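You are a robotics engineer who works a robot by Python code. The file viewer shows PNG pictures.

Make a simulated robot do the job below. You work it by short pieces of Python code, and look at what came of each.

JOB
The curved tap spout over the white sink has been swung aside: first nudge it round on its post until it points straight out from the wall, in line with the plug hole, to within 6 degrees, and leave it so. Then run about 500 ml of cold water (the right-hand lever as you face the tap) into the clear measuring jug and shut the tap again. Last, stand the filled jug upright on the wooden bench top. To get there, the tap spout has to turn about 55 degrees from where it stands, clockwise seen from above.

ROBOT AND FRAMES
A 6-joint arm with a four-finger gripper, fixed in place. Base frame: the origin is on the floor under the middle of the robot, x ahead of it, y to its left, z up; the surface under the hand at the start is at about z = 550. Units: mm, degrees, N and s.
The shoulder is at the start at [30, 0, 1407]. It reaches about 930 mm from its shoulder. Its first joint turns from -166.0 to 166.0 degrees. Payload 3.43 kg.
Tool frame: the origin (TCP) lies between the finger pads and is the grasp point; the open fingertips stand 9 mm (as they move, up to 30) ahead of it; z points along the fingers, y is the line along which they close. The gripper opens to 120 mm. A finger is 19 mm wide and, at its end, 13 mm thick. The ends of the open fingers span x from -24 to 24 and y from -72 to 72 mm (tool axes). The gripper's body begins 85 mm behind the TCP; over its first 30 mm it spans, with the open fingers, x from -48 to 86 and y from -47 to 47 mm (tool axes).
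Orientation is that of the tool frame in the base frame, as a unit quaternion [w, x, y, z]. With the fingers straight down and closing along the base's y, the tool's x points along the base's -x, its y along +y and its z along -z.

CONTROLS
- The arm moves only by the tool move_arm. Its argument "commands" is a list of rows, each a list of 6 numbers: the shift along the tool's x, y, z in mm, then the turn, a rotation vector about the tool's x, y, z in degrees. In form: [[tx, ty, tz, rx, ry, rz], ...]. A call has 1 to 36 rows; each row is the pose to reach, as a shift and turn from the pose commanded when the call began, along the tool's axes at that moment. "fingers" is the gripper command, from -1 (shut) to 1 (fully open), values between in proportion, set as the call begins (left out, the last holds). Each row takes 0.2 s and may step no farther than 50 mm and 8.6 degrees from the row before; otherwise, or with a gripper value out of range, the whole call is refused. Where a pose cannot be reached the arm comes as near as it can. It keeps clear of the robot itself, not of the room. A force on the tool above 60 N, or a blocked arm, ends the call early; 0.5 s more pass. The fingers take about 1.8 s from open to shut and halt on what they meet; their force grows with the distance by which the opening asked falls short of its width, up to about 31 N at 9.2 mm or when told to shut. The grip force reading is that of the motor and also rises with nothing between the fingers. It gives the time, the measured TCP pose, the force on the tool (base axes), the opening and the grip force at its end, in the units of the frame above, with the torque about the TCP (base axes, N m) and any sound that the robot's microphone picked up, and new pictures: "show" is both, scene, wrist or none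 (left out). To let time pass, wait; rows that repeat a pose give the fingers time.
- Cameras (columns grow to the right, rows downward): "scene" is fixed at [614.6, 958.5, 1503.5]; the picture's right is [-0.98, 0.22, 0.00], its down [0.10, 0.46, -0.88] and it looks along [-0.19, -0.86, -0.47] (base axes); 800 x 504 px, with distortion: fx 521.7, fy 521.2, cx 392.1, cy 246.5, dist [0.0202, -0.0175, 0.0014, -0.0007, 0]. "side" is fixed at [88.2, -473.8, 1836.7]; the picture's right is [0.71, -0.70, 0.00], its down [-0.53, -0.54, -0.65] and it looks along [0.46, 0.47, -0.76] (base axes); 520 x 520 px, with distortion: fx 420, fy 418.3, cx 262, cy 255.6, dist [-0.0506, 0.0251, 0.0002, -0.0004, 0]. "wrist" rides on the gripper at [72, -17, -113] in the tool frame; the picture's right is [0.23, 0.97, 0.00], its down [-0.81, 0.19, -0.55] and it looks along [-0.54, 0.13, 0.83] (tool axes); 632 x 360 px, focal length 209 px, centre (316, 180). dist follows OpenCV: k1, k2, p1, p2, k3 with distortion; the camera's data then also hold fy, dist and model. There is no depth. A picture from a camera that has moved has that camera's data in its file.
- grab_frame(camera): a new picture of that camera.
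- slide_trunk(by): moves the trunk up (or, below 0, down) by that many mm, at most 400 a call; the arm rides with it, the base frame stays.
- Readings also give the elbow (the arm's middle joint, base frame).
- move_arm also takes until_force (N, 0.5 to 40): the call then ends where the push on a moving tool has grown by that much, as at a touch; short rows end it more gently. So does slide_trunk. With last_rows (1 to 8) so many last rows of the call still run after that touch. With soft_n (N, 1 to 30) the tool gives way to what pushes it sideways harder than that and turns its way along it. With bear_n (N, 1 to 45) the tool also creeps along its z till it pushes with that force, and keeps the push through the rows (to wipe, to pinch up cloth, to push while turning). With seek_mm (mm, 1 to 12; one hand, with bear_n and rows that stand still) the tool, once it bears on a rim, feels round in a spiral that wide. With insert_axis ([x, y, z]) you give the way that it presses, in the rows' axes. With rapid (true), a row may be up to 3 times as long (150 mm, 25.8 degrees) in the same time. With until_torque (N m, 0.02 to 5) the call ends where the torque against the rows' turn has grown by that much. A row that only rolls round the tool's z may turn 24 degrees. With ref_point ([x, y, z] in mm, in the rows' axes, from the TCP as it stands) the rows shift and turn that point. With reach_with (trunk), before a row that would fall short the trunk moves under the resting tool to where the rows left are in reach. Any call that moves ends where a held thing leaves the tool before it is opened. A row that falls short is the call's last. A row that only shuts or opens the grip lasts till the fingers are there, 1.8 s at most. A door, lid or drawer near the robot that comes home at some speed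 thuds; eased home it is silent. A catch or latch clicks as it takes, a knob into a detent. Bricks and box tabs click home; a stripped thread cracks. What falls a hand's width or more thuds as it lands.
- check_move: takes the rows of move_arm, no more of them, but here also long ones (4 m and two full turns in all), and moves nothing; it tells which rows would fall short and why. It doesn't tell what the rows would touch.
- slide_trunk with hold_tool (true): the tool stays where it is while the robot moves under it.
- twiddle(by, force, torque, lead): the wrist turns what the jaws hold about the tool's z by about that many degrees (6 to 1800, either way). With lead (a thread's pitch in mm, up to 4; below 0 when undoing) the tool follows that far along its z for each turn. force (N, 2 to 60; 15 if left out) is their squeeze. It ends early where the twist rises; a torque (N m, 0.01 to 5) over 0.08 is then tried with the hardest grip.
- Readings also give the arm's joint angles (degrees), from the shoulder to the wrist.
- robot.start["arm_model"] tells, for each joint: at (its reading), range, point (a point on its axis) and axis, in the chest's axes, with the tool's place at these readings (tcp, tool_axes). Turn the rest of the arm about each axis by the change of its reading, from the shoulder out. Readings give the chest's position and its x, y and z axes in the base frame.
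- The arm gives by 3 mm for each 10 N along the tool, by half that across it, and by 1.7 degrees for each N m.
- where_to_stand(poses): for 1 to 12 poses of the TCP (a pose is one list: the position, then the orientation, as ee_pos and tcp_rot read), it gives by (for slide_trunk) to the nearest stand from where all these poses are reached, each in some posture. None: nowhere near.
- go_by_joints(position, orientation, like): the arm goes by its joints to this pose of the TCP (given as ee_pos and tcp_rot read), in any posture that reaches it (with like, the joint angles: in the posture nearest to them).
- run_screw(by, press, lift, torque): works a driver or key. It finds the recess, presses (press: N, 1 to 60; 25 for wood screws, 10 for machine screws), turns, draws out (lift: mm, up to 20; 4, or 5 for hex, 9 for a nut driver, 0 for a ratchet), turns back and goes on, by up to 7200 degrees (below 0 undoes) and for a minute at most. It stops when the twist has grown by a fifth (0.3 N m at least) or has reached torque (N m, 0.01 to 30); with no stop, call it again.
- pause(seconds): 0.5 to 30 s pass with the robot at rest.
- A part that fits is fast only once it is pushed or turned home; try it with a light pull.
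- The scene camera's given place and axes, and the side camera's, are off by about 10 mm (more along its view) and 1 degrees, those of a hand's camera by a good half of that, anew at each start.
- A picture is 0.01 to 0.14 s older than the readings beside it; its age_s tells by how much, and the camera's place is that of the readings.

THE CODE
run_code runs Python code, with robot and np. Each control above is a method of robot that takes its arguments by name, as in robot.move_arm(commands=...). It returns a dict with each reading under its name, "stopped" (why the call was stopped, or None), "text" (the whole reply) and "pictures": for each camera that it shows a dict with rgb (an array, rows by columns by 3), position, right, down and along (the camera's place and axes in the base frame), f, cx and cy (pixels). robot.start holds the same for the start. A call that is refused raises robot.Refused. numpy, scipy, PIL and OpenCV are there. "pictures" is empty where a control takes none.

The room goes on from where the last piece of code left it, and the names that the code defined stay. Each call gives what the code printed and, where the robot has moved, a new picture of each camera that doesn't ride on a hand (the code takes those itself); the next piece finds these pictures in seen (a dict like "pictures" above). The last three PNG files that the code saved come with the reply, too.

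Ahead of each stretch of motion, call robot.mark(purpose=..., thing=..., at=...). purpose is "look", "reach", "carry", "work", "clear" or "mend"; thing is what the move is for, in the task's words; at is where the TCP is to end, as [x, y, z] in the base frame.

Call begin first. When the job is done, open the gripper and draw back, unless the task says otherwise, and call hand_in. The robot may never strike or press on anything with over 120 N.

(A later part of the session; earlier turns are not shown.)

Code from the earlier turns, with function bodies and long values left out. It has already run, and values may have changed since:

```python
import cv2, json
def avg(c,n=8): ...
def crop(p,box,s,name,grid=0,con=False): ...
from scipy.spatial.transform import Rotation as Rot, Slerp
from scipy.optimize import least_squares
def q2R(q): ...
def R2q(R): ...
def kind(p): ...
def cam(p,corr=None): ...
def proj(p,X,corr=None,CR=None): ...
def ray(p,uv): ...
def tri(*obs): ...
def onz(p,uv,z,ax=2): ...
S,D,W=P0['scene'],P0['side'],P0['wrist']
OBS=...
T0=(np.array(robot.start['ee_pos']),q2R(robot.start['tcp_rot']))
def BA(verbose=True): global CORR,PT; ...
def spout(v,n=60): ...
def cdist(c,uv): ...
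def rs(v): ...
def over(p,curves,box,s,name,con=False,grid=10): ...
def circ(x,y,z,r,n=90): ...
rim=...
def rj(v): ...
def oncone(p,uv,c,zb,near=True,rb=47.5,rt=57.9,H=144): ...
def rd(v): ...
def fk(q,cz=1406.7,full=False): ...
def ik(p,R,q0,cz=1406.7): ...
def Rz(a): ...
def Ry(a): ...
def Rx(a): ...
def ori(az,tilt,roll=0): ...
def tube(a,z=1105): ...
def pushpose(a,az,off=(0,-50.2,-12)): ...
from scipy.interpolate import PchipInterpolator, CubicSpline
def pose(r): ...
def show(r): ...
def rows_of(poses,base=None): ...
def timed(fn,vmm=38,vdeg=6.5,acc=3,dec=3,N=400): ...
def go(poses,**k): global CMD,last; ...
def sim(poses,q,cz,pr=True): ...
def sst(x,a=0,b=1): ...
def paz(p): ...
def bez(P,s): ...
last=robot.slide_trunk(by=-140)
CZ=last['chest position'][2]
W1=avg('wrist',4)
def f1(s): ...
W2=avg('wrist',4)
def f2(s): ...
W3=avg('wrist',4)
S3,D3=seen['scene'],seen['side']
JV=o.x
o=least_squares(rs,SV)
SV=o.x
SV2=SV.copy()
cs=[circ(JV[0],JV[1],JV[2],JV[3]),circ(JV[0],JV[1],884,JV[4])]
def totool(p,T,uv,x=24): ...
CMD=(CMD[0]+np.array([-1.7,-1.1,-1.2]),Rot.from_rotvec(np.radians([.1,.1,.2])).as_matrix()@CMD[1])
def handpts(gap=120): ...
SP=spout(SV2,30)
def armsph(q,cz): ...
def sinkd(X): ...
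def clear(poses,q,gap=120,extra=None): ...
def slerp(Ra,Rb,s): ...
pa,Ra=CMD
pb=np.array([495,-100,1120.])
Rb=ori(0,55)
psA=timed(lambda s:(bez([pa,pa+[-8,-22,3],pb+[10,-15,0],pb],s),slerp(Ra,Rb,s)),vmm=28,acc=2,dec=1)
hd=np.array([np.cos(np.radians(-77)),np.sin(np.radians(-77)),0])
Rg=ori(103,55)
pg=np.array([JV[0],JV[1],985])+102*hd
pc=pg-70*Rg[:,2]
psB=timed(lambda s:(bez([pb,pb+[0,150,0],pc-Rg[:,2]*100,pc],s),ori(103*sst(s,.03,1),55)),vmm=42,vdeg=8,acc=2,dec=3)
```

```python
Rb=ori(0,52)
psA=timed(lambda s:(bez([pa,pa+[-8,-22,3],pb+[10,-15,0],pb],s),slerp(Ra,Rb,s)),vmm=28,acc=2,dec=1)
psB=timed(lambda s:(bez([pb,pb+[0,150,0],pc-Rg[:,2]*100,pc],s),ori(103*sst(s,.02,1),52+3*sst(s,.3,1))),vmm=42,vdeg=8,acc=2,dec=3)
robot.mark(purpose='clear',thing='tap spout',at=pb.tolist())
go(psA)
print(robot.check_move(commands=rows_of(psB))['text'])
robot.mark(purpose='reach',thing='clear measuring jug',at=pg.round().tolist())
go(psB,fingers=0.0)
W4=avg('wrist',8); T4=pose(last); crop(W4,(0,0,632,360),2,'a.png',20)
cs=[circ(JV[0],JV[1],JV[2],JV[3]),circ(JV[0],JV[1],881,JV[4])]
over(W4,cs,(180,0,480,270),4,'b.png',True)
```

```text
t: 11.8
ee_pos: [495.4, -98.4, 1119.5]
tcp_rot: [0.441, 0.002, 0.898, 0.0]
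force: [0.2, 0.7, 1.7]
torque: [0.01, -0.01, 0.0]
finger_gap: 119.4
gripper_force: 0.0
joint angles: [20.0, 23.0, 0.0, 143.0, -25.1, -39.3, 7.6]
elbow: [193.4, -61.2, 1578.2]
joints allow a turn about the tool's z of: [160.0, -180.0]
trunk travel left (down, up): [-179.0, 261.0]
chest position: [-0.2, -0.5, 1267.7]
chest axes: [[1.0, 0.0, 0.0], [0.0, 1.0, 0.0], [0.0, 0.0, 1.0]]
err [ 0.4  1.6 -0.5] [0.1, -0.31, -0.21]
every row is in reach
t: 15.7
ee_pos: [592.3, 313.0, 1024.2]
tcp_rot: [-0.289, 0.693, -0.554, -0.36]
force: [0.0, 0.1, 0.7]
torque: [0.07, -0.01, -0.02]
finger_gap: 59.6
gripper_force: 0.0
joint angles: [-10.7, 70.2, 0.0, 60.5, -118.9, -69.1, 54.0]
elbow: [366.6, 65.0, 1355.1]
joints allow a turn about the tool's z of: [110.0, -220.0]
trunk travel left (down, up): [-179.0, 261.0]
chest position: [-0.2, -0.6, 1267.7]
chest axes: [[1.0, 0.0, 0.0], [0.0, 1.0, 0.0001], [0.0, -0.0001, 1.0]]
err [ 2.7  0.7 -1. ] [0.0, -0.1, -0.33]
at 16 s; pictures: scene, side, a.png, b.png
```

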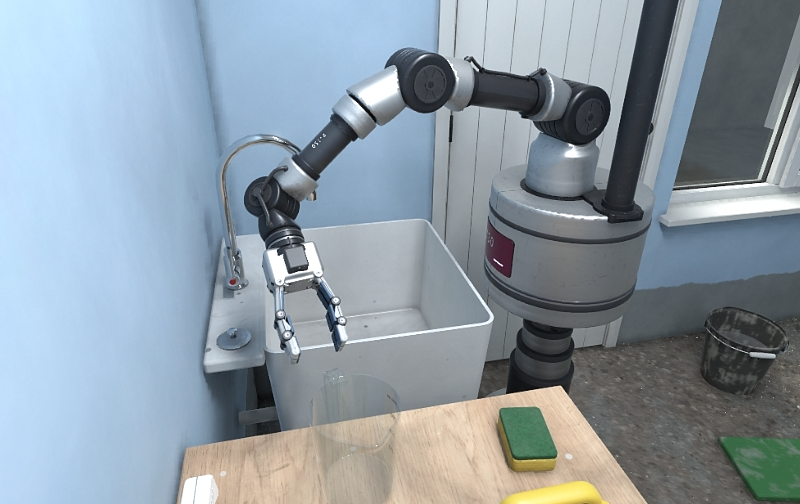

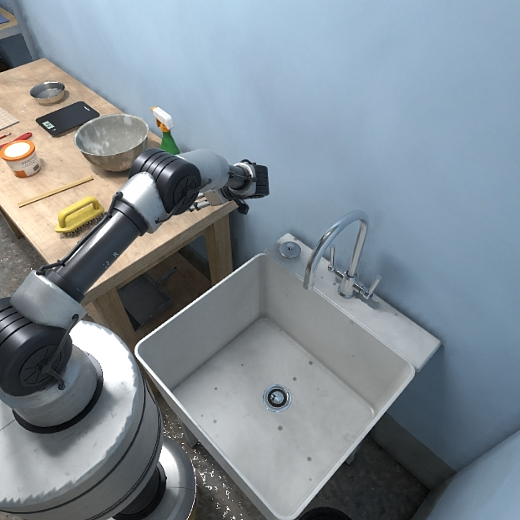

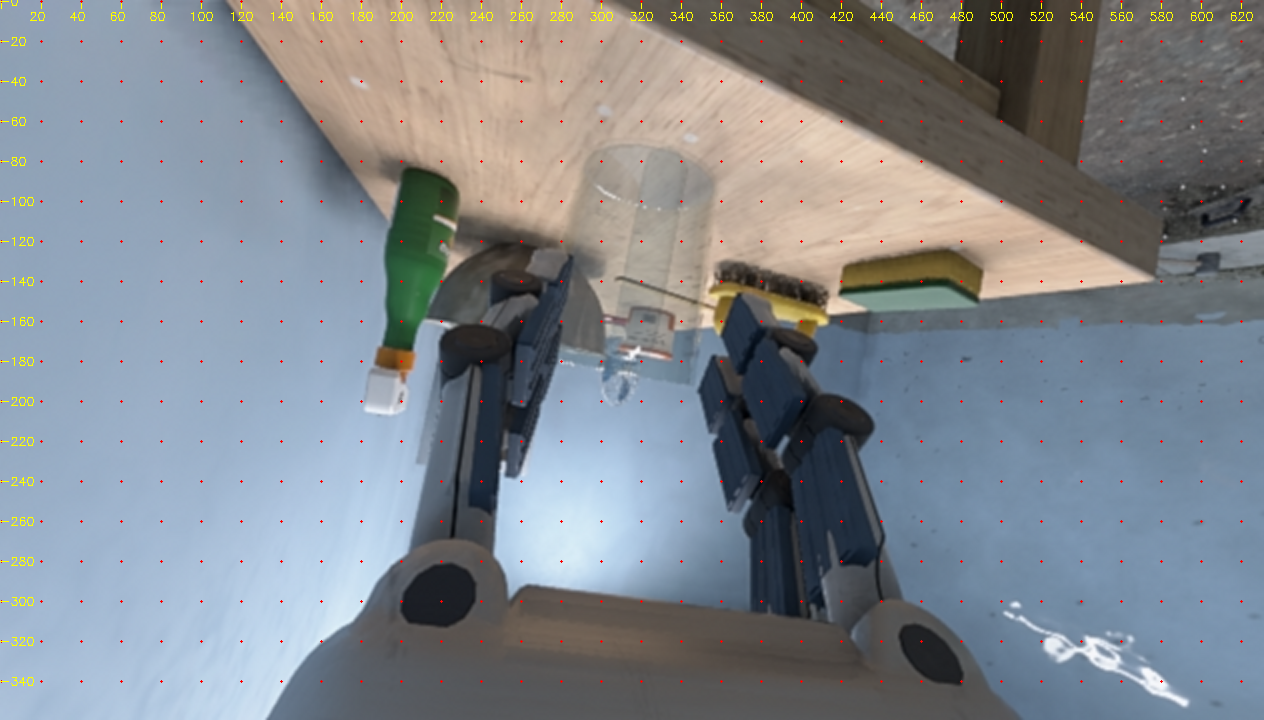

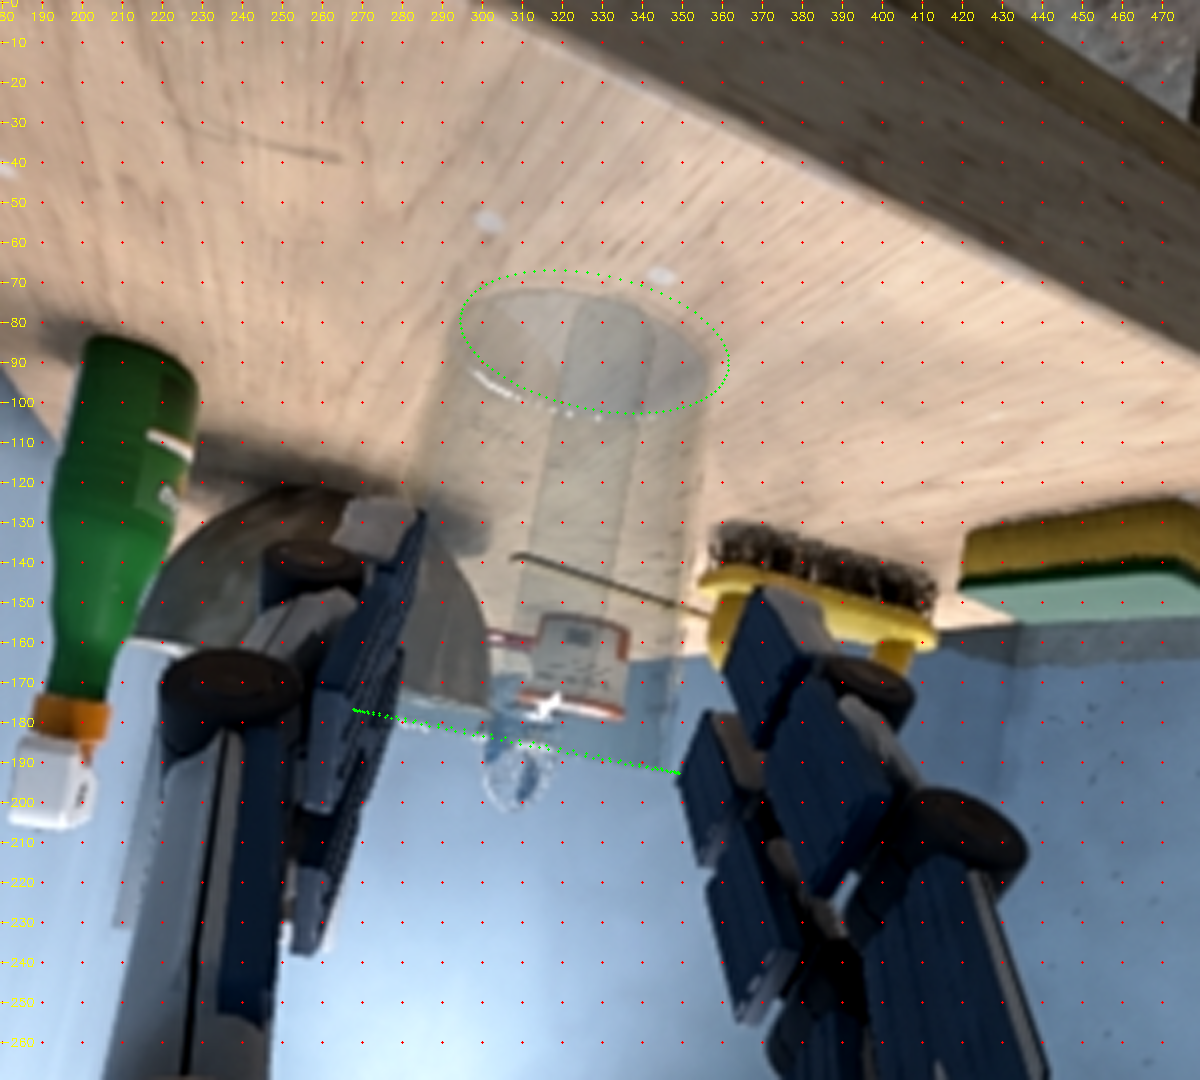

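```python
W4=avg('wrist',24)
def cropf(p,box,s,name,grid=10,sig=12,gain=4):
    a=p['f32'].astype(np.float32); b=cv2.GaussianBlur(a,(0,0),sig)
    crop(np.clip(128+(a-b)*gain,0,255),box,s,name,grid)
crop(W4,(265,45,375,215),7,'a.png',10,True)
cropf(W1,(460,150,632,290),7,'b.png',gain=5)
cropf(D,(120,150,210,235),12,'c.png',gain=4,sig=8)
```

```text
at 16 s; pictures: a.png, b.png, c.png
```

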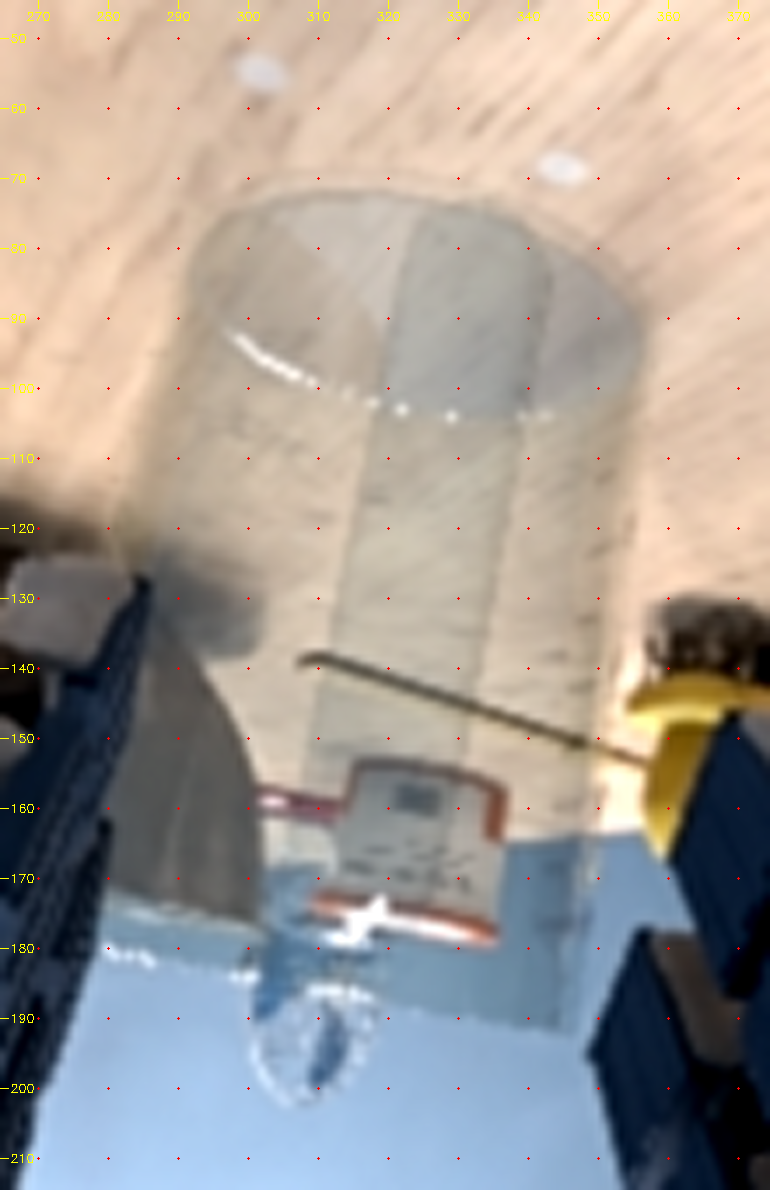

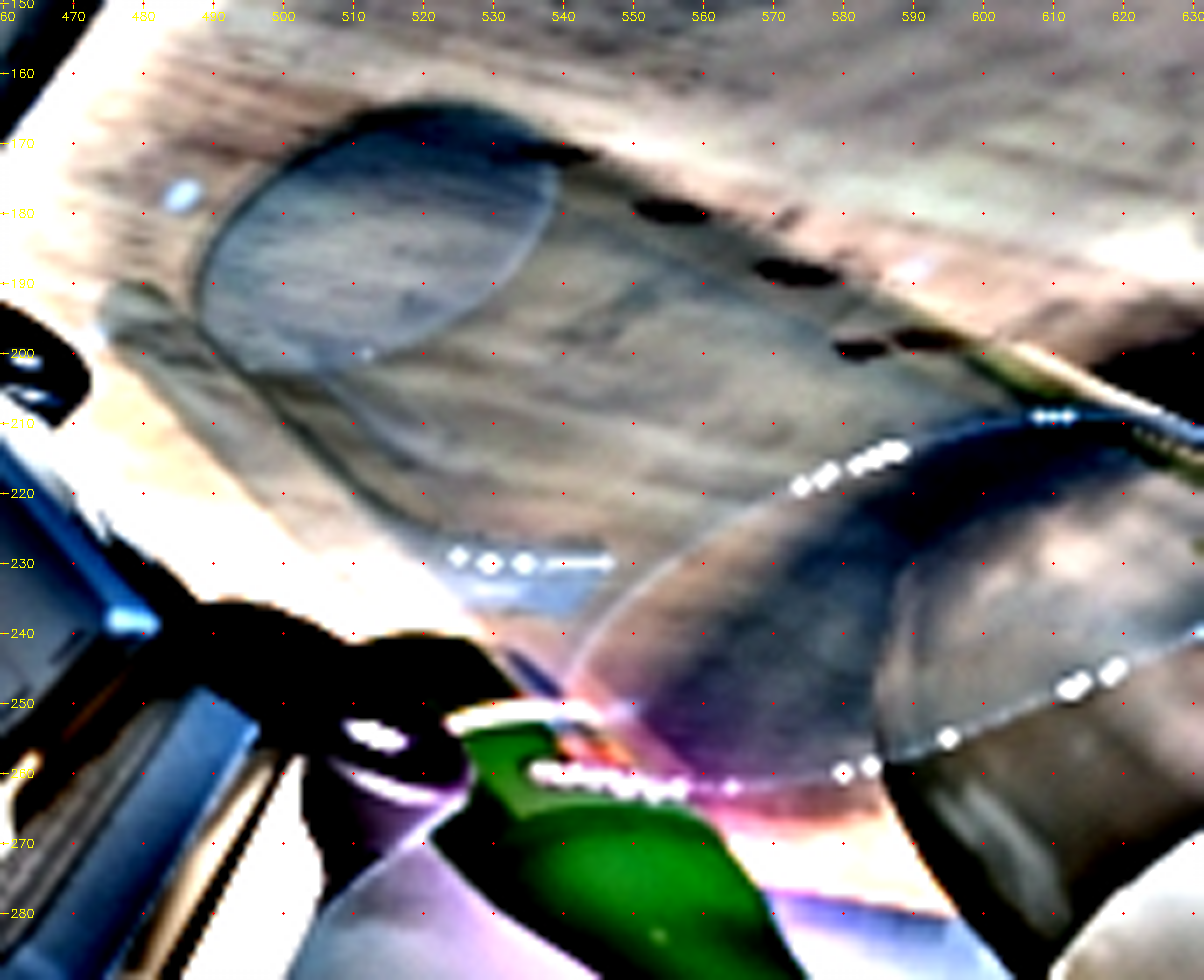

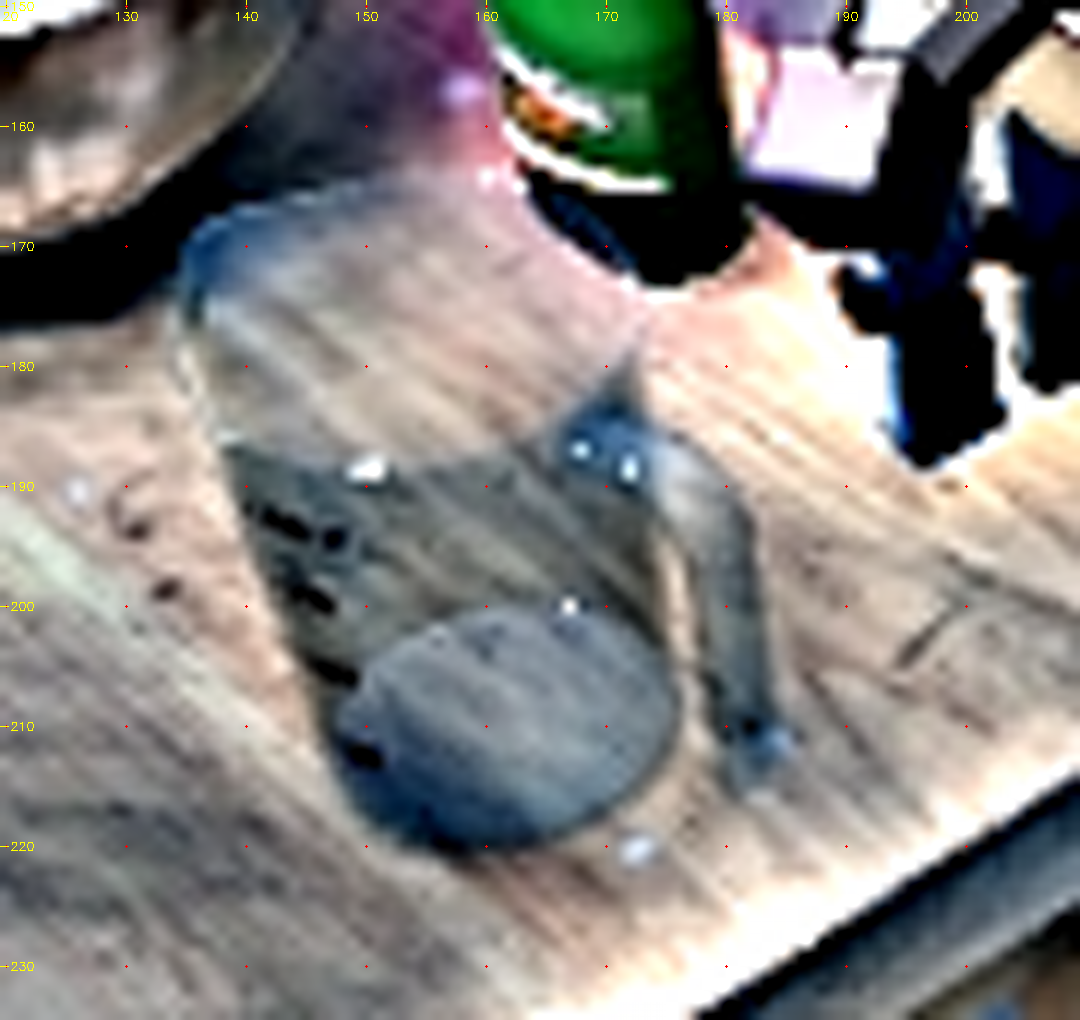

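```python
OBS['ws2']+=[(W4,(344.8,68.4)),(W1,(485.6,177.3))]; OBS['ws3']=[(S,(316.8,459.3)),(W,(440.6,166.6)),(W4,(301.7,54.9))]
OBS['ws4']=[(D,(216.2,193)),(S,(223.3,473.7)),(W4,(179,40.8))]
BA(False); print([(n,PT[n]) for n in ['ws2','ws3','ws4','cold','hot','drain','f1','f2']])
rim2=rim+[(W1,[(541,246),(546,238),(560,227),(574,218.7),(590,212.5),(610,208.7),(564,262.5),(582,259.8),(595,255.8)]),(W4,[(345,191.7)])]
floor=[(W4,[(300,74),(315,71.7),(345,80.5),(355,89),(298,93),(306,98.3),(322,103),(340,104)]),(W1,[(488,192),(493,180),(507,168.5),(524,164.5),(539,177),(530,191),(512,200.5),(497,203)]),(S,[(360,452.5),(342,457),(380,459.5),(329,468)]),(D,[(155,202.5),(163,199.8),(173,203),(176,209),(160,220),(148,212)])]
def rj2(v):
    x,y,zt,rt,rb,zb=v; r=[]
    for p,uvs in rim2: cc=proj(p,circ(x,y,zt,rt)); r+=[cdist(cc,np.array(u)) for u in uvs]
    for p,uvs in floor: cc=proj(p,circ(x,y,zb,rb)); r+=[cdist(cc,np.array(u)) for u in uvs]
    return r
o=least_squares(rj2,np.r_[JV,883]); J2=o.x; print(J2,np.abs(o.fun).max())
# handle bar centre line in three views
hl=[(W4,[(331.8,90),(328.5,105),(325.7,120),(322.6,135),(319.8,150)]),(D,[(179,195),(180,202),(181,208)]),(W1,[(484,201),(494,212.5),(505,224)]),(S,[(330.3,385),(332,402),(333.5,417)])]
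def rh(v):
    c=np.array([[v[0],v[1],920],[v[2],v[3],1000.]]); c=np.array([c[0]*1.5-c[1]*.5,c[1]*1.5-c[0]*.5]); r=[]
    for p,uvs in hl: cc=proj(p,c); r+=[cdist(cc,np.array(u)) for u in uvs]
    return r
o=least_squares(rh,[574,376,574,376]); HV=o.x; print(HV,o.fun)
for h in (HV[:2],HV[2:]): d=h-J2[:2]; print(np.hypot(*d),np.degrees(np.arctan2(d[1],d[0])))
for uv in [(315,119),(336,123),(333,73),(316,176),(318,160)]: print(uv,onz(W4,uv,HV[[1,3]].mean(),1))
haz=np.degrees(np.arctan2(HV[3]-J2[1],HV[2]-J2[0])); hd=np.array([np.cos(np.radians(haz)),np.sin(np.radians(haz)),0]); hn=np.cross([0,0,1],hd); JC=np.r_[J2[:2],0]
def inpl(p,uv,off=0):
    C,d=ray(p,uv); X=C+d*(off-(C-JC)@hn)/(d@hn); return np.array([(X-JC)@hd,X[2]])
print([inpl(D,u) for u in [(168,185.5),(172,186.5),(176,189),(178.5,193),(180,202),(182,213)]])
print([inpl(W1,u) for u in [(543,233),(530,233),(518,232),(508,227),(494,212.5),(478,194)]])
print('marks',[tri((D,a),(W,b),(W1,c)) for a,b,c in [((150,212.5),(486,141),(539,171.5)),((147.5,205.7),(495.5,145.7),(555.5,179.7)),((145.5,199.3),(505,150.2),(573,188.4)),((143.3,193),(515.5,155),(592,198.2))]])
```

```text
{'scene': [0.92, 3.22, -10.82, 0.76, -0.02, -0.08], 'side': [-0.09, 8.65, -3.72, -0.23, 0.03, -0.04], 'wrist': [-2.36, -3.05, -5.43, 0.19, -0.35, 0.15]} 123.89690985289384
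[('ws2', array([552.1, 410.9, 879.4])), ('ws3', array([605.5, 418.7, 879.5])), ('ws4', array([730.4, 436.9, 904.5])), ('cold', array([ 742.8, -224.6,  994.1])), ('hot', array([742.6, -75. , 994. ])), ('drain', array([ 471.5, -149.4,  551.5])), ('f1', array([ 556.8, -144.5,  554.3])), ('f2', array([ 635.3, -143.8,  555.3]))]
[ 553.9  472.2 1024.3   58.6   47.6  883.6] 1.4053931883463153
[574.3 382.  576.6 377.3] [ 0.1 -0.2 -0.  -0.1  0.1  1.   0.8  0.5 -0.3 -0.8 -0.5 -0.3 -0.2 -0.1]
92.4280701676308 -77.28305372964152
97.57145027176475 -76.60056813503175
(315, 119) [586.7 379.7 960.6]
(336, 123) [563.8 379.7 958. ]
(333, 73) [577.2 379.7 909.3]
(316, 176) [ 574.4  379.7 1016. ]
(318, 160) [575.5 379.7 999.8]
[array([  53.7, 1011.2]), array([  70.1, 1014.6]), array([  85.1, 1011.6]), array([ 92.4, 999.2]), array([ 91.3, 962.2]), array([ 90.6, 915.1])]
[array([  53.8, 1013.3]), array([  73.9, 1013.2]), array([  90.9, 1011.1]), array([  98.4, 1000.5]), array([ 96.7, 966.1]), array([ 90.4, 912.8])]
marks [(array([504.2, 458.4, 913.5]), [0.1, 0.03, 0.03]), (array([502.8, 459.8, 942.6]), [0.17, 0.11, 0.11]), (array([500.7, 457.6, 971.6]), [0.27, 0.09, 0.18]), (array([499.5, 458.7, 997.2]), [0.28, 0.18, 0.06])]
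at 16 s; pictures: none, as the robot has not moved
```

```python
del OBS['ws4']
BA(False); print([(n,PT[n],[float(np.round(np.linalg.norm(proj(p,PT[n])[0]-uv),2)) for p,uv in OBS[n]]) for n in ['ws2','ws3','cold','hot','drain','f1','f2']])
o=least_squares(rj2,np.r_[JV,883]); J2=o.x; print(J2,np.abs(o.fun).max())
o=least_squares(rh,[574,376,574,376]); HV=o.x; print(HV,o.fun)
for h in (HV[:2],HV[2:]): d=h-J2[:2]; print(np.hypot(*d),np.degrees(np.arctan2(d[1],d[0])))
for uv in [(315,119),(336,123),(333,73),(316,176),(318,160)]: print(uv,onz(W4,uv,HV[[1,3]].mean(),1))
haz=np.degrees(np.arctan2(HV[3]-J2[1],HV[2]-J2[0])); hd=np.array([np.cos(np.radians(haz)),np.sin(np.radians(haz)),0]); hn=np.cross([0,0,1],hd); JC=np.r_[J2[:2],0]
print([inpl(D,u) for u in [(168,185.5),(172,186.5),(176,189),(178.5,193),(180,202),(182,213)]])
print([inpl(W1,u) for u in [(543,233),(530,233),(518,232),(508,227),(494,212.5),(478,194)]])
print('marks',[tri((D,a),(W,b),(W1,c)) for a,b,c in [((150,212.5),(486,141),(539,171.5)),((147.5,205.7),(495.5,145.7),(555.5,179.7)),((145.5,199.3),(505,150.2),(573,188.4)),((143.3,193),(515.5,155),(592,198.2))]])
for uv,x in [((286,127),24),((368.5,146.5),24),((358,177),-5),((348.5,195),-24),((380,163),24)]: print(totool(W4,T4,uv,x))
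crop(seen['scene'],(250,230,380,400),6,'a.png',10)
```

```text
{'scene': [-0.53, -1.07, -8.09, 0.55, 0.0, 0.04], 'side': [-3.57, 5.91, -1.39, -0.34, 0.24, -0.02], 'wrist': [-2.37, -3.39, -4.97, 0.07, -0.4, 0.17]} 42.039422419421356
[('ws2', array([553. , 409.2, 881. ]), [0.35, 0.18, 0.31, 0.8, 0.99]), ('ws3', array([606.1, 417. , 881.2]), [0.08, 0.14, 0.08]), ('cold', array([ 743.2, -224.6,  994.5]), [0.56, 0.24, 0.54]), ('hot', array([743. , -75.2, 994.5]), [0.54, 0.2, 0.33, 0.38, 0.64]), ('drain', array([ 473. , -149.6,  550.6]), [0.13, 0.08, 0.14]), ('f1', array([ 558.5, -144.9,  553.1]), [0.08, 0.16, 0.09]), ('f2', array([ 637.1, -144.4,  553.9]), [0.05, 0.27, 0.19])]
[ 554.7  469.9 1025.3   58.5   47.2  885.2] 1.6678985718351487
[575.1 380.3 577.1 376.2] [ 0.2 -0.1  0.1 -0.1  0.1  0.7  0.6  0.3  0.  -0.5 -0.3 -0.   0.1  0.2]
91.81239854216058 -77.17304836723535
96.33025247958057 -76.55892209484412
(315, 119) [587.2 378.3 961.4]
(336, 123) [564.5 378.3 958.9]
(333, 73) [577.8 378.3 910.7]
(316, 176) [ 575.   378.3 1016.2]
(318, 160) [ 576.1  378.3 1000.2]
[array([  53.8, 1011.7]), array([  70.2, 1015.1]), array([  85., 1012.]), array([ 92.3, 999.7]), array([ 91.3, 962.8]), array([ 90.7, 915.8])]
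[array([  52.3, 1013.5]), array([  72.4, 1013.4]), array([  89.2, 1011.3]), array([  96.8, 1000.7]), array([ 95.2, 966.5]), array([ 89.1, 913.4])]
marks [(array([504.9, 456. , 915. ]), [0.25, 0.18, 0.14]), (array([503.4, 457.5, 943.8]), [0.24, 0.21, 0.24]), (array([501.3, 455.5, 972.6]), [0.38, 0.22, 0.32]), (array([500.1, 456.7, 998.1]), [0.47, 0.24, 0.18])]
[ 24.  -31.2  24.3]
[24.  28.4 21.7]
[-5.  31.4 26.7]
[-24.   29.4  26.4]
[24.  30.9 -1.6]
at 16 s; pictures: a.png
```

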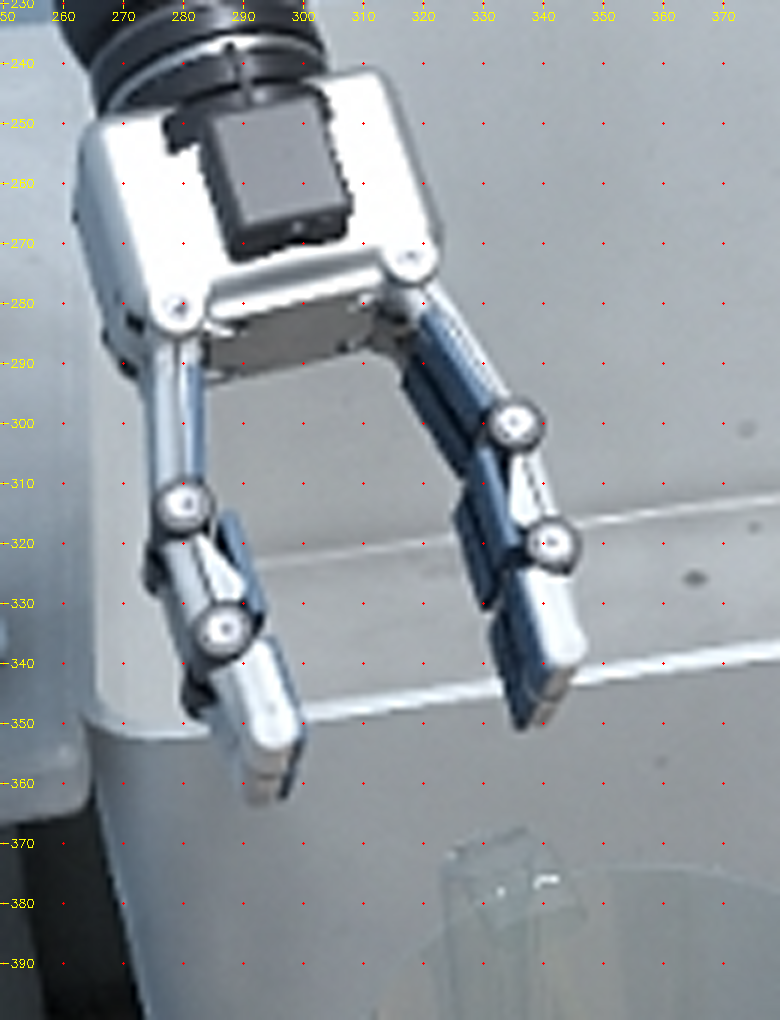

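```python
CMD=(CMD[0]+np.array([1.8,.9,-.8]),Rot.from_rotvec(np.radians([0,-.15,-.28])).as_matrix()@CMD[1])
hd=np.array([np.cos(np.radians(-77)),np.sin(np.radians(-77)),0])
pg=np.array([575.8,378.3,992])+5.5*hd; Rg=ori(103,55)
for phi in (18,22,26,30):
    R=ori(phi,55); p=np.array([570,-150,661])-99.5*np.array([np.cos(np.radians(phi)),np.sin(np.radians(phi)),0]); clear([(p,R)],[40,110,0,60,-50,-60,0],22)
print(onz(S,(418,309),551),onz(S,(283,325),551))
def line(pb,Rb=None,**k):
    pa,Ra=CMD; Rb=Ra if Rb is None else Rb
    return timed(lambda s:(pa+(pb-pa)*s,slerp(Ra,Rb,s)),**k)
robot.mark(purpose='reach',thing='clear measuring jug',at=pg.round().tolist())
go(line(pg,Rg,vmm=20,acc=1,dec=2),fingers=-0.33)
W5=avg('wrist',8); T5=pose(last); crop(W5,(150,0,480,300),3,'a.png',20)
crop(avg('scene',2),(270,300,420,504),5,'b.png',10)
```

```text
[ 475.4 -180.7  661. ] [ 44.  106.7   0.   76.1 -60.4 -56.3  -2.9] 0.0 spout h/a 319 222 room h/a 95 12
[ 477.7 -187.3  661. ] [ 45.5 107.    0.   72.2 -68.  -54.7   0.9] 0.0 spout h/a 319 229 room h/a 102 19
[ 480.6 -193.6  661. ] [ 46.6 107.6   0.   67.9 -75.7 -53.8   5.4] 0.0 spout h/a 319 235 room h/a 109 28
[ 483.8 -199.8  661. ] [ 47.4 108.5   0.   62.8 -83.5 -53.6  10.5] 0.0 spout h/a 319 240 room h/a 101 38
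[ 225.7 -392.8  551. ] [ 655.6 -400.8  551. ]
t: 17.2
ee_pos: [578.6, 372.5, 991.5]
tcp_rot: [-0.288, 0.695, -0.551, -0.361]
force: [-0.6, 1.0, 0.0]
torque: [0.0, 0.01, -0.04]
finger_gap: 40.4
gripper_force: 0.0
joint angles: [-16.5, 74.8, 0.0, 57.0, -115.8, -65.2, 54.9]
elbow: [365.5, 101.9, 1328.1]
joints allow a turn about the tool's z of: [110.0, -220.0]
trunk travel left (down, up): [-179.0, 261.0]
chest position: [-0.3, -0.6, 1267.7]
chest axes: [[1.0, 0.0, 0.0001], [0.0, 1.0, 0.0001], [-0.0001, -0.0001, 1.0]]
err [ 1.6 -0.4 -0.5] [0.04, -0.14, 0.11]
at 17 s; pictures: scene, side, a.png, b.png
```

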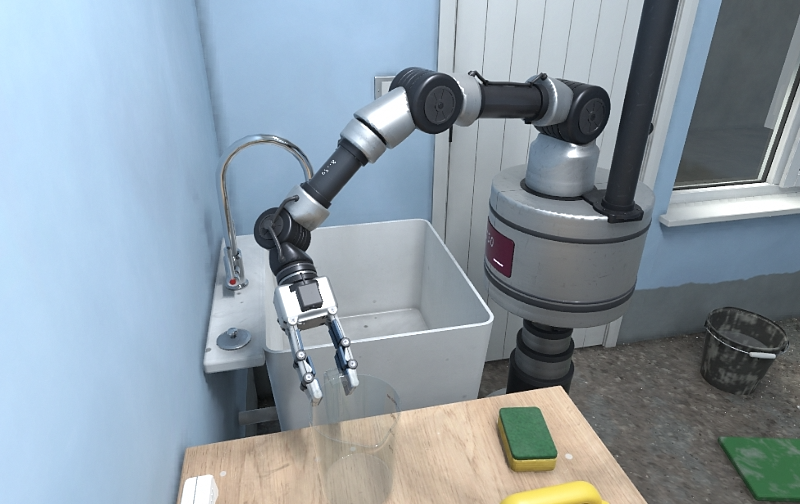

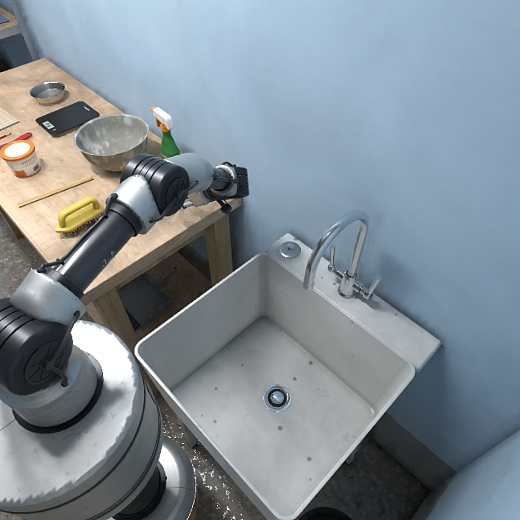

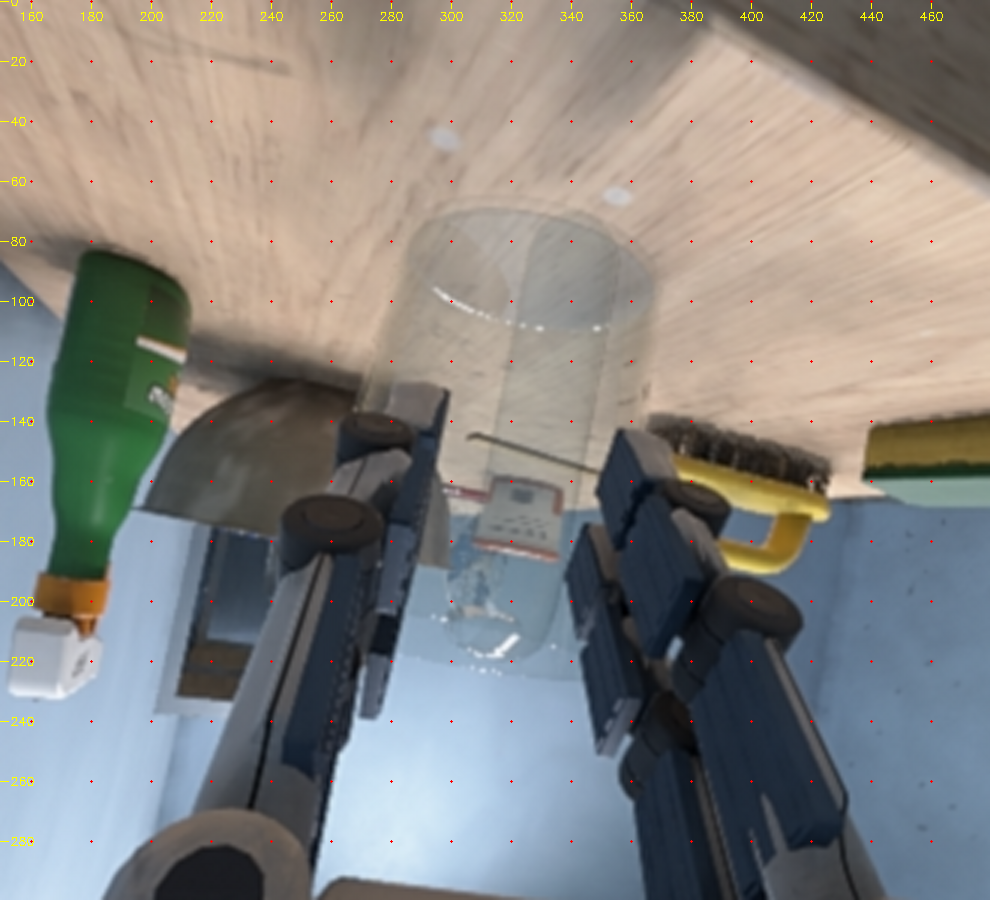

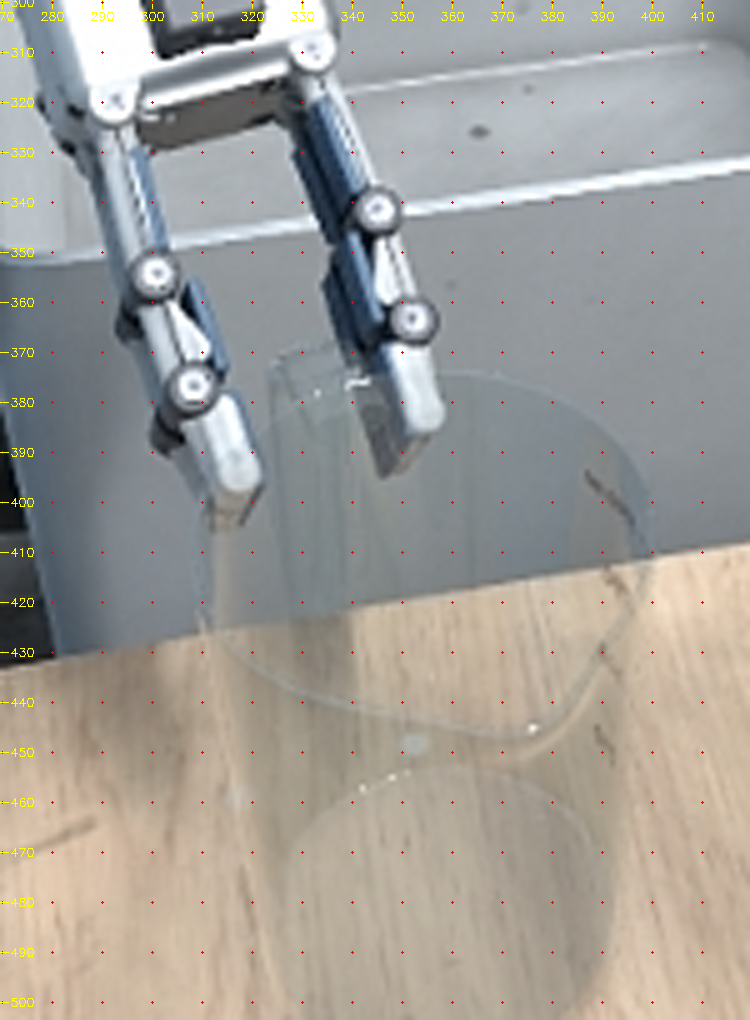

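```python
print([robot.grab_frame(camera='wrist')['text'] for i in range(2)])
p,R=CMD; p=p+2*R[:,1]
go([(p,R)]*4,fingers=-1)
W6=avg('wrist',8); T6=pose(last); crop(W6,(150,0,480,300),3,'a.png',20)
crop(avg('scene',2),(270,300,420,504),5,'b.png',10)
```

```text
['taken', 'taken']
t: 18.0
ee_pos: [576.2, 372.6, 990.8]
tcp_rot: [-0.288, 0.695, -0.551, -0.361]
force: [-0.1, 0.0, -0.8]
mean force: [0.33, -0.11, 0.09]
torque: [0.03, -0.02, -0.03]
finger_gap: 22.0
gripper_force: 30.8
joint angles: [-16.4, 74.5, 0.0, 57.8, -115.6, -64.9, 54.4]
elbow: [367.1, 99.8, 1328.3]
joints allow a turn about the tool's z of: [110.0, -220.0]
trunk travel left (down, up): [-179.0, 261.0]
chest position: [-0.1, -0.5, 1267.7]
chest axes: [[1.0, 0.0, 0.0], [0.0, 1.0, 0.0], [0.0, 0.0, 1.0]]
err [ 1.1  0.1 -1.2] [0.04, -0.14, 0.11]
at 18 s; pictures: scene, side, a.png, b.png
```

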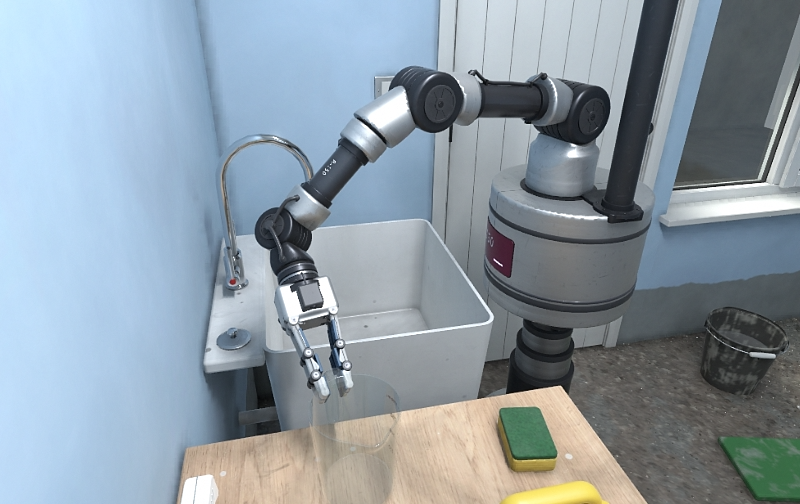

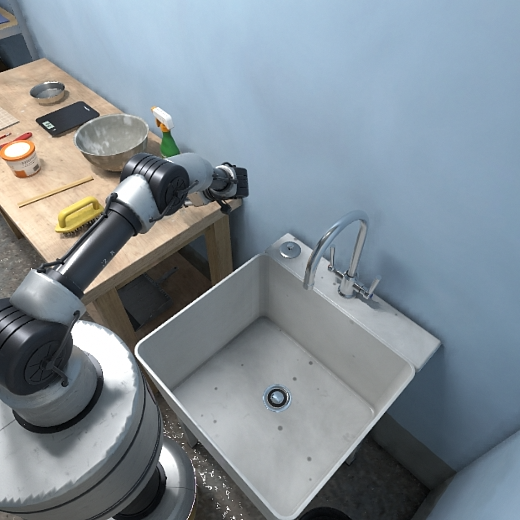

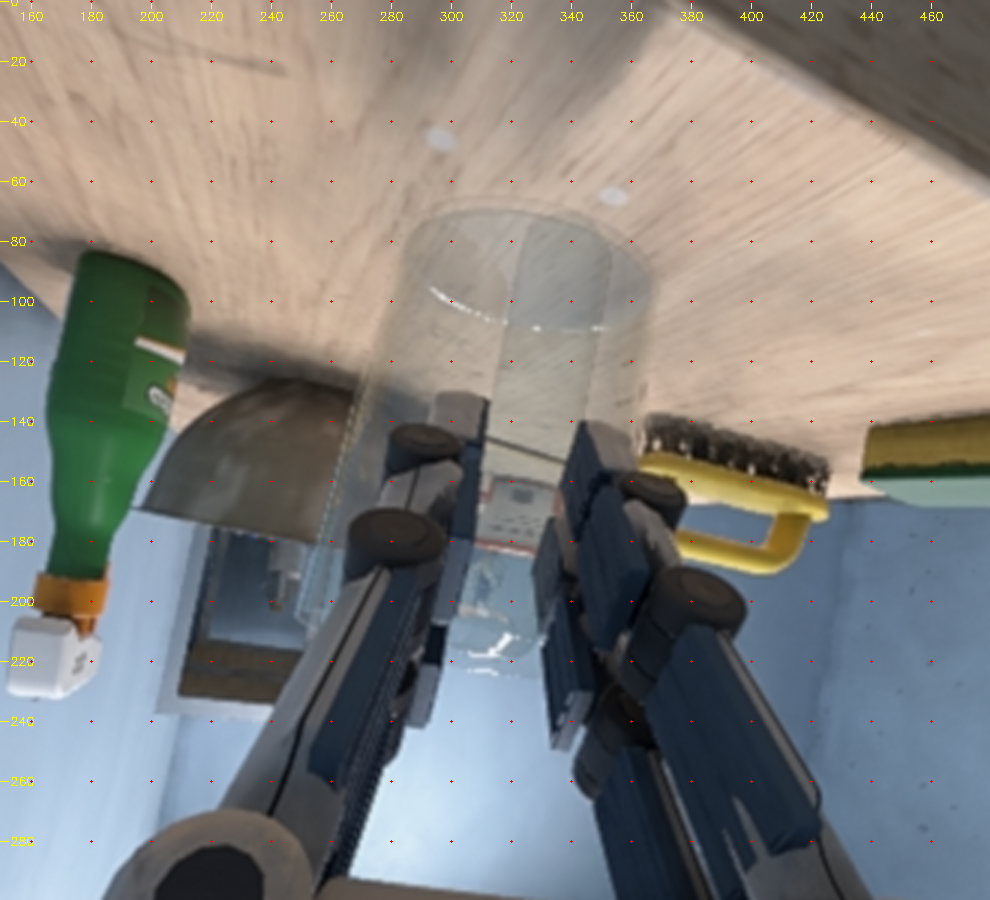

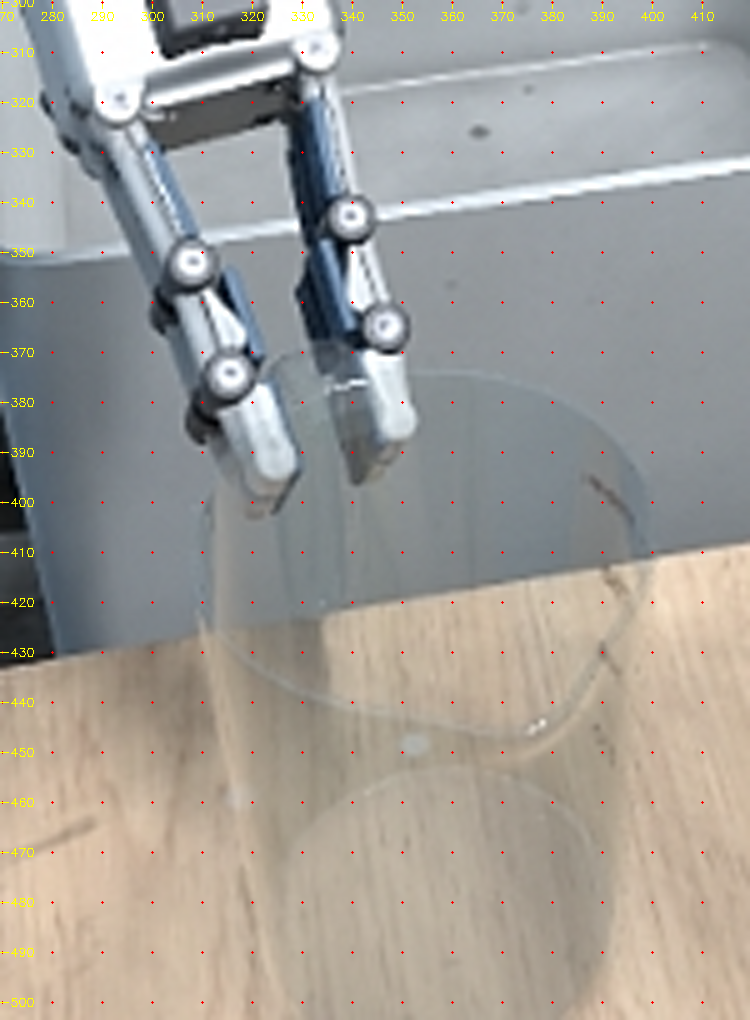

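```python
TG=pose(last); CG=CMD
JC=np.array([554.0,469.7,881.])
def jugpts():
    P=np.r_[circ(JC[0],JC[1],881,49,24),circ(JC[0],JC[1],953,54,24),circ(JC[0],JC[1],1025,59,24),[JC-hd*73+[0,0,144]],[JC+hd*98+[0,0,28]]]
    return (P-TG[0])@TG[1]
JP=jugpts()
def spl(wps,tilt=55):
    wps=np.array(wps,float); d=np.r_[0,np.cumsum(np.linalg.norm(np.diff(wps[:,:3],axis=0),axis=1)**.7)]; f=PchipInterpolator(d/d[-1],wps)
    def fn(s):
        v=f(s); return v[:3],ori(v[3],v[4] if len(v)>4 else tilt,v[5] if len(v)>5 else 0)
    return fn
PHI=28; JS=np.array([572,-150,553.]); ud=np.array([np.cos(np.radians(PHI)),np.sin(np.radians(PHI)),0])
psink=JS-99.5*ud+[0,0,110]
wp=[np.r_[CMD[0],103],[573,362,1022,102],[535,200,1040,80],[495,-10,1020,48],[486,-110,930,35],np.r_[psink+[0,6,100],PHI+.5],np.r_[psink+[0,0,12],PHI]]
ps=timed(spl(wp),vmm=42,vdeg=7.5,acc=3,dec=3); print(len(ps))
clear(ps,last['joint angles'],22,JP)
print(robot.check_move(commands=rows_of(ps))['text'])
```

```text
23
[ 574.9  371.2 1002.3] [ -16.4   72.8    0.    59.7 -115.5  -64.9   54.5] 0.0 spout h/a 349 253 room h/a 12 119
[ 573.2  363.1 1021. ] [ -15.7   69.3    0.    63.7 -115.2  -64.6   54. ] 0.0 spout h/a 337 249 room h/a 31 123
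[ 566.6  334.5 1030.2] [ -13.3   64.2    0.    73.4 -112.4  -62.    49.6] 0.0 spout h/a 304 217 room h/a 40 142
[ 556.9  294.6 1035.4] [  -9.7   59.     0.    84.6 -108.1  -58.9   43.5] 0.0 spout h/a 261 174 room h/a 45 171
[ 547.3  254.3 1038.4] [  -5.8   54.9    0.    94.  -103.7  -56.6   37.8] 0.0 spout h/a 221 136 room h/a 48 200
[ 538.   214.  1039.9] [ -1.6  51.7   0.  101.8 -99.4 -55.   32.5] 0.0 spout h/a 177 105 room h/a 50 227
[ 529.3  173.4 1039.6] [  3.   49.4   0.  108.3 -95.2 -53.9  27.4] 0.0 spout h/a 139 85 room h/a 58 233
[ 520.7  132.9 1037.8] [  7.8  47.7   0.  114.  -91.  -53.2  22.5] 0.0 spout h/a 112 78 room h/a 84 242
[ 512.4   92.5 1034.7] [ 12.8  46.7   0.  118.6 -87.  -52.9  18. ] 0.0 spout h/a 102 84 room h/a 65 253
[ 504.6   52.  1030.2] [ 18.   46.4   0.  122.2 -83.5 -52.9  13.9] 0.0 spout h/a 93 100 room h/a 60 266
[ 497.8   11.6 1024.2] [ 23.3  46.7   0.  124.4 -80.6 -53.1  10.7] 0.0 spout h/a 88 98 room h/a 54 280
[ 493.   -28.  1013.5] [ 28.3  48.3   0.  125.  -78.5 -53.4   8. ] 0.0 spout h/a 72 100 room h/a 50 269
[489.5 -61.1 989. ] [ 32.4  52.4   0.  123.8 -76.  -54.    4.6] 0.0 spout h/a 56 106 room h/a 65 240
[487.2 -88.6 958.2] [ 35.6  57.6   0.  121.1 -73.9 -54.6   1.5] 0.0 spout h/a 58 115 room h/a 61 208
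[ 485.9 -113.6  925.1] [ 38.5  63.3   0.  117.  -72.9 -55.1  -0.3] 0.0 spout h/a 80 129 room h/a 59 175
[ 485.2 -136.8  890.8] [ 41.   69.    0.  111.9 -73.  -55.3  -1.1] 0.0 spout h/a 112 148 room h/a 53 143
[ 484.7 -157.7  855. ] [ 43.1  74.9   0.  105.9 -73.5 -55.2  -1. ] 0.0 spout h/a 118 173 room h/a 52 111
[ 484.4 -175.4  817.5] [ 44.8  81.    0.   99.2 -74.3 -55.1  -0.3] 0.0 spout h/a 133 201 room h/a 41 80
[ 484.2 -188.2  778.2] [ 46.   87.5   0.   91.7 -75.3 -54.8   0.9] 0.0 spout h/a 159 229 room h/a 40 54
[ 484.1 -193.3  737.1] [ 46.5  94.4   0.   83.6 -76.2 -54.5   2.5] 0.0 spout h/a 191 233 room h/a 40 37
[ 484.1 -195.7  706.1] [ 46.7  99.7   0.   76.7 -77.3 -54.1   4.3] 0.0 spout h/a 218 232 room h/a 39 35
[ 484.1 -196.6  685.4] [ 46.8 103.4   0.   71.6 -78.2 -53.9   5.9] 0.0 spout h/a 236 233 room h/a 39 35
[ 484.1 -196.7  675. ] [ 46.8 105.4   0.   69.  -78.7 -53.7   6.8] 0.0 spout h/a 245 234 room h/a 39 35
every row is in reach
at 18 s; pictures: scene, side
```

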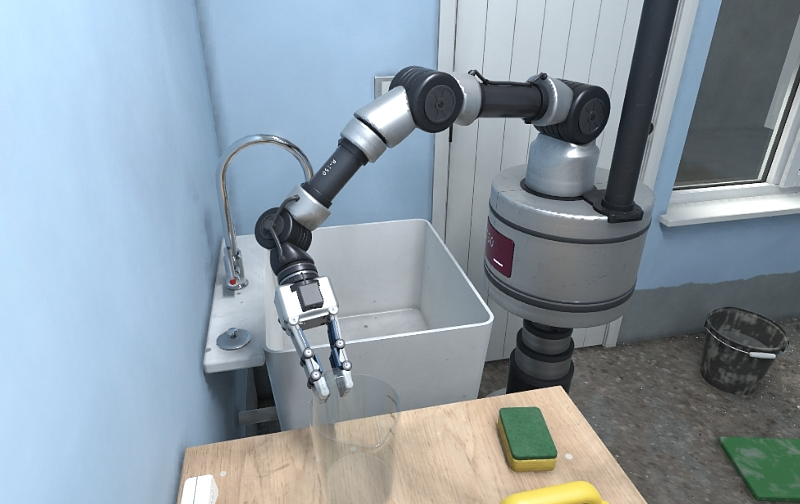

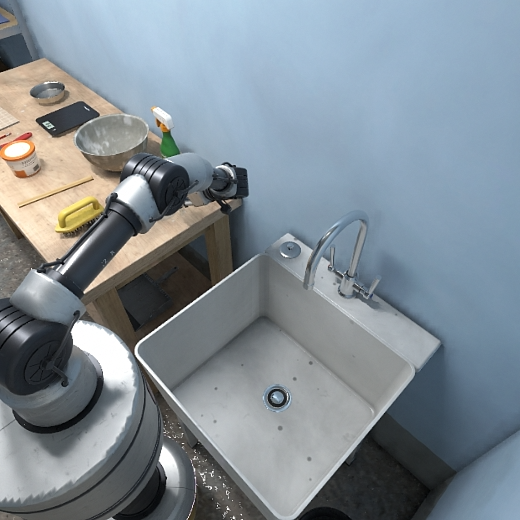

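```python
robot.mark(purpose='carry',thing='clear measuring jug',at=psink.round().tolist())
go(ps)
r=robot.pause(seconds=1.5); print(r['text']); TARE=r
W7=avg('wrist',8); T7=pose(r); crop(W7,(0,0,632,360),2,'a.png',20)
```

```text
t: 23.0
ee_pos: [484.7, -196.5, 674.4]
tcp_rot: [0.446, -0.215, 0.862, 0.111]
force: [0.5, 0.0, -2.3]
torque: [-0.07, 0.13, 0.01]
finger_gap: 22.0
gripper_force: 30.8
joint angles: [46.7, 105.2, 0.0, 68.9, -78.9, -53.4, 7.1]
elbow: [257.5, -240.6, 1140.2]
joints allow a turn about the tool's z of: [160.0, -180.0]
trunk travel left (down, up): [-179.0, 261.0]
chest position: [-0.1, -0.5, 1267.7]
chest axes: [[1.0, 0.0, -0.0001], [0.0, 1.0, 0.0], [0.0001, 0.0, 1.0]]
err [ 0.6  0.2 -0.6] [-0.16, 0.25, -0.0]
t: 24.5
ee_pos: [484.7, -196.2, 674.1]
tcp_rot: [0.448, -0.215, 0.86, 0.112]
force: [0.6, -0.1, -0.9]
mean force: [-0.16, -0.13, -1.72]
torque: [-0.12, 0.13, 0.02]
finger_gap: 22.0
gripper_force: 31.0
joint angles: [46.8, 105.5, 0.0, 68.5, -79.1, -53.7, 7.2]
elbow: [256.4, -240.3, 1135.1]
trunk travel left (down, up): [-179.0, 261.0]
chest position: [-0.1, -0.5, 1267.7]
chest axes: [[1.0, 0.0, -0.0001], [0.0, 1.0, 0.0], [0.0001, 0.0, 1.0]]
at 24 s; pictures: scene, side, a.png
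```

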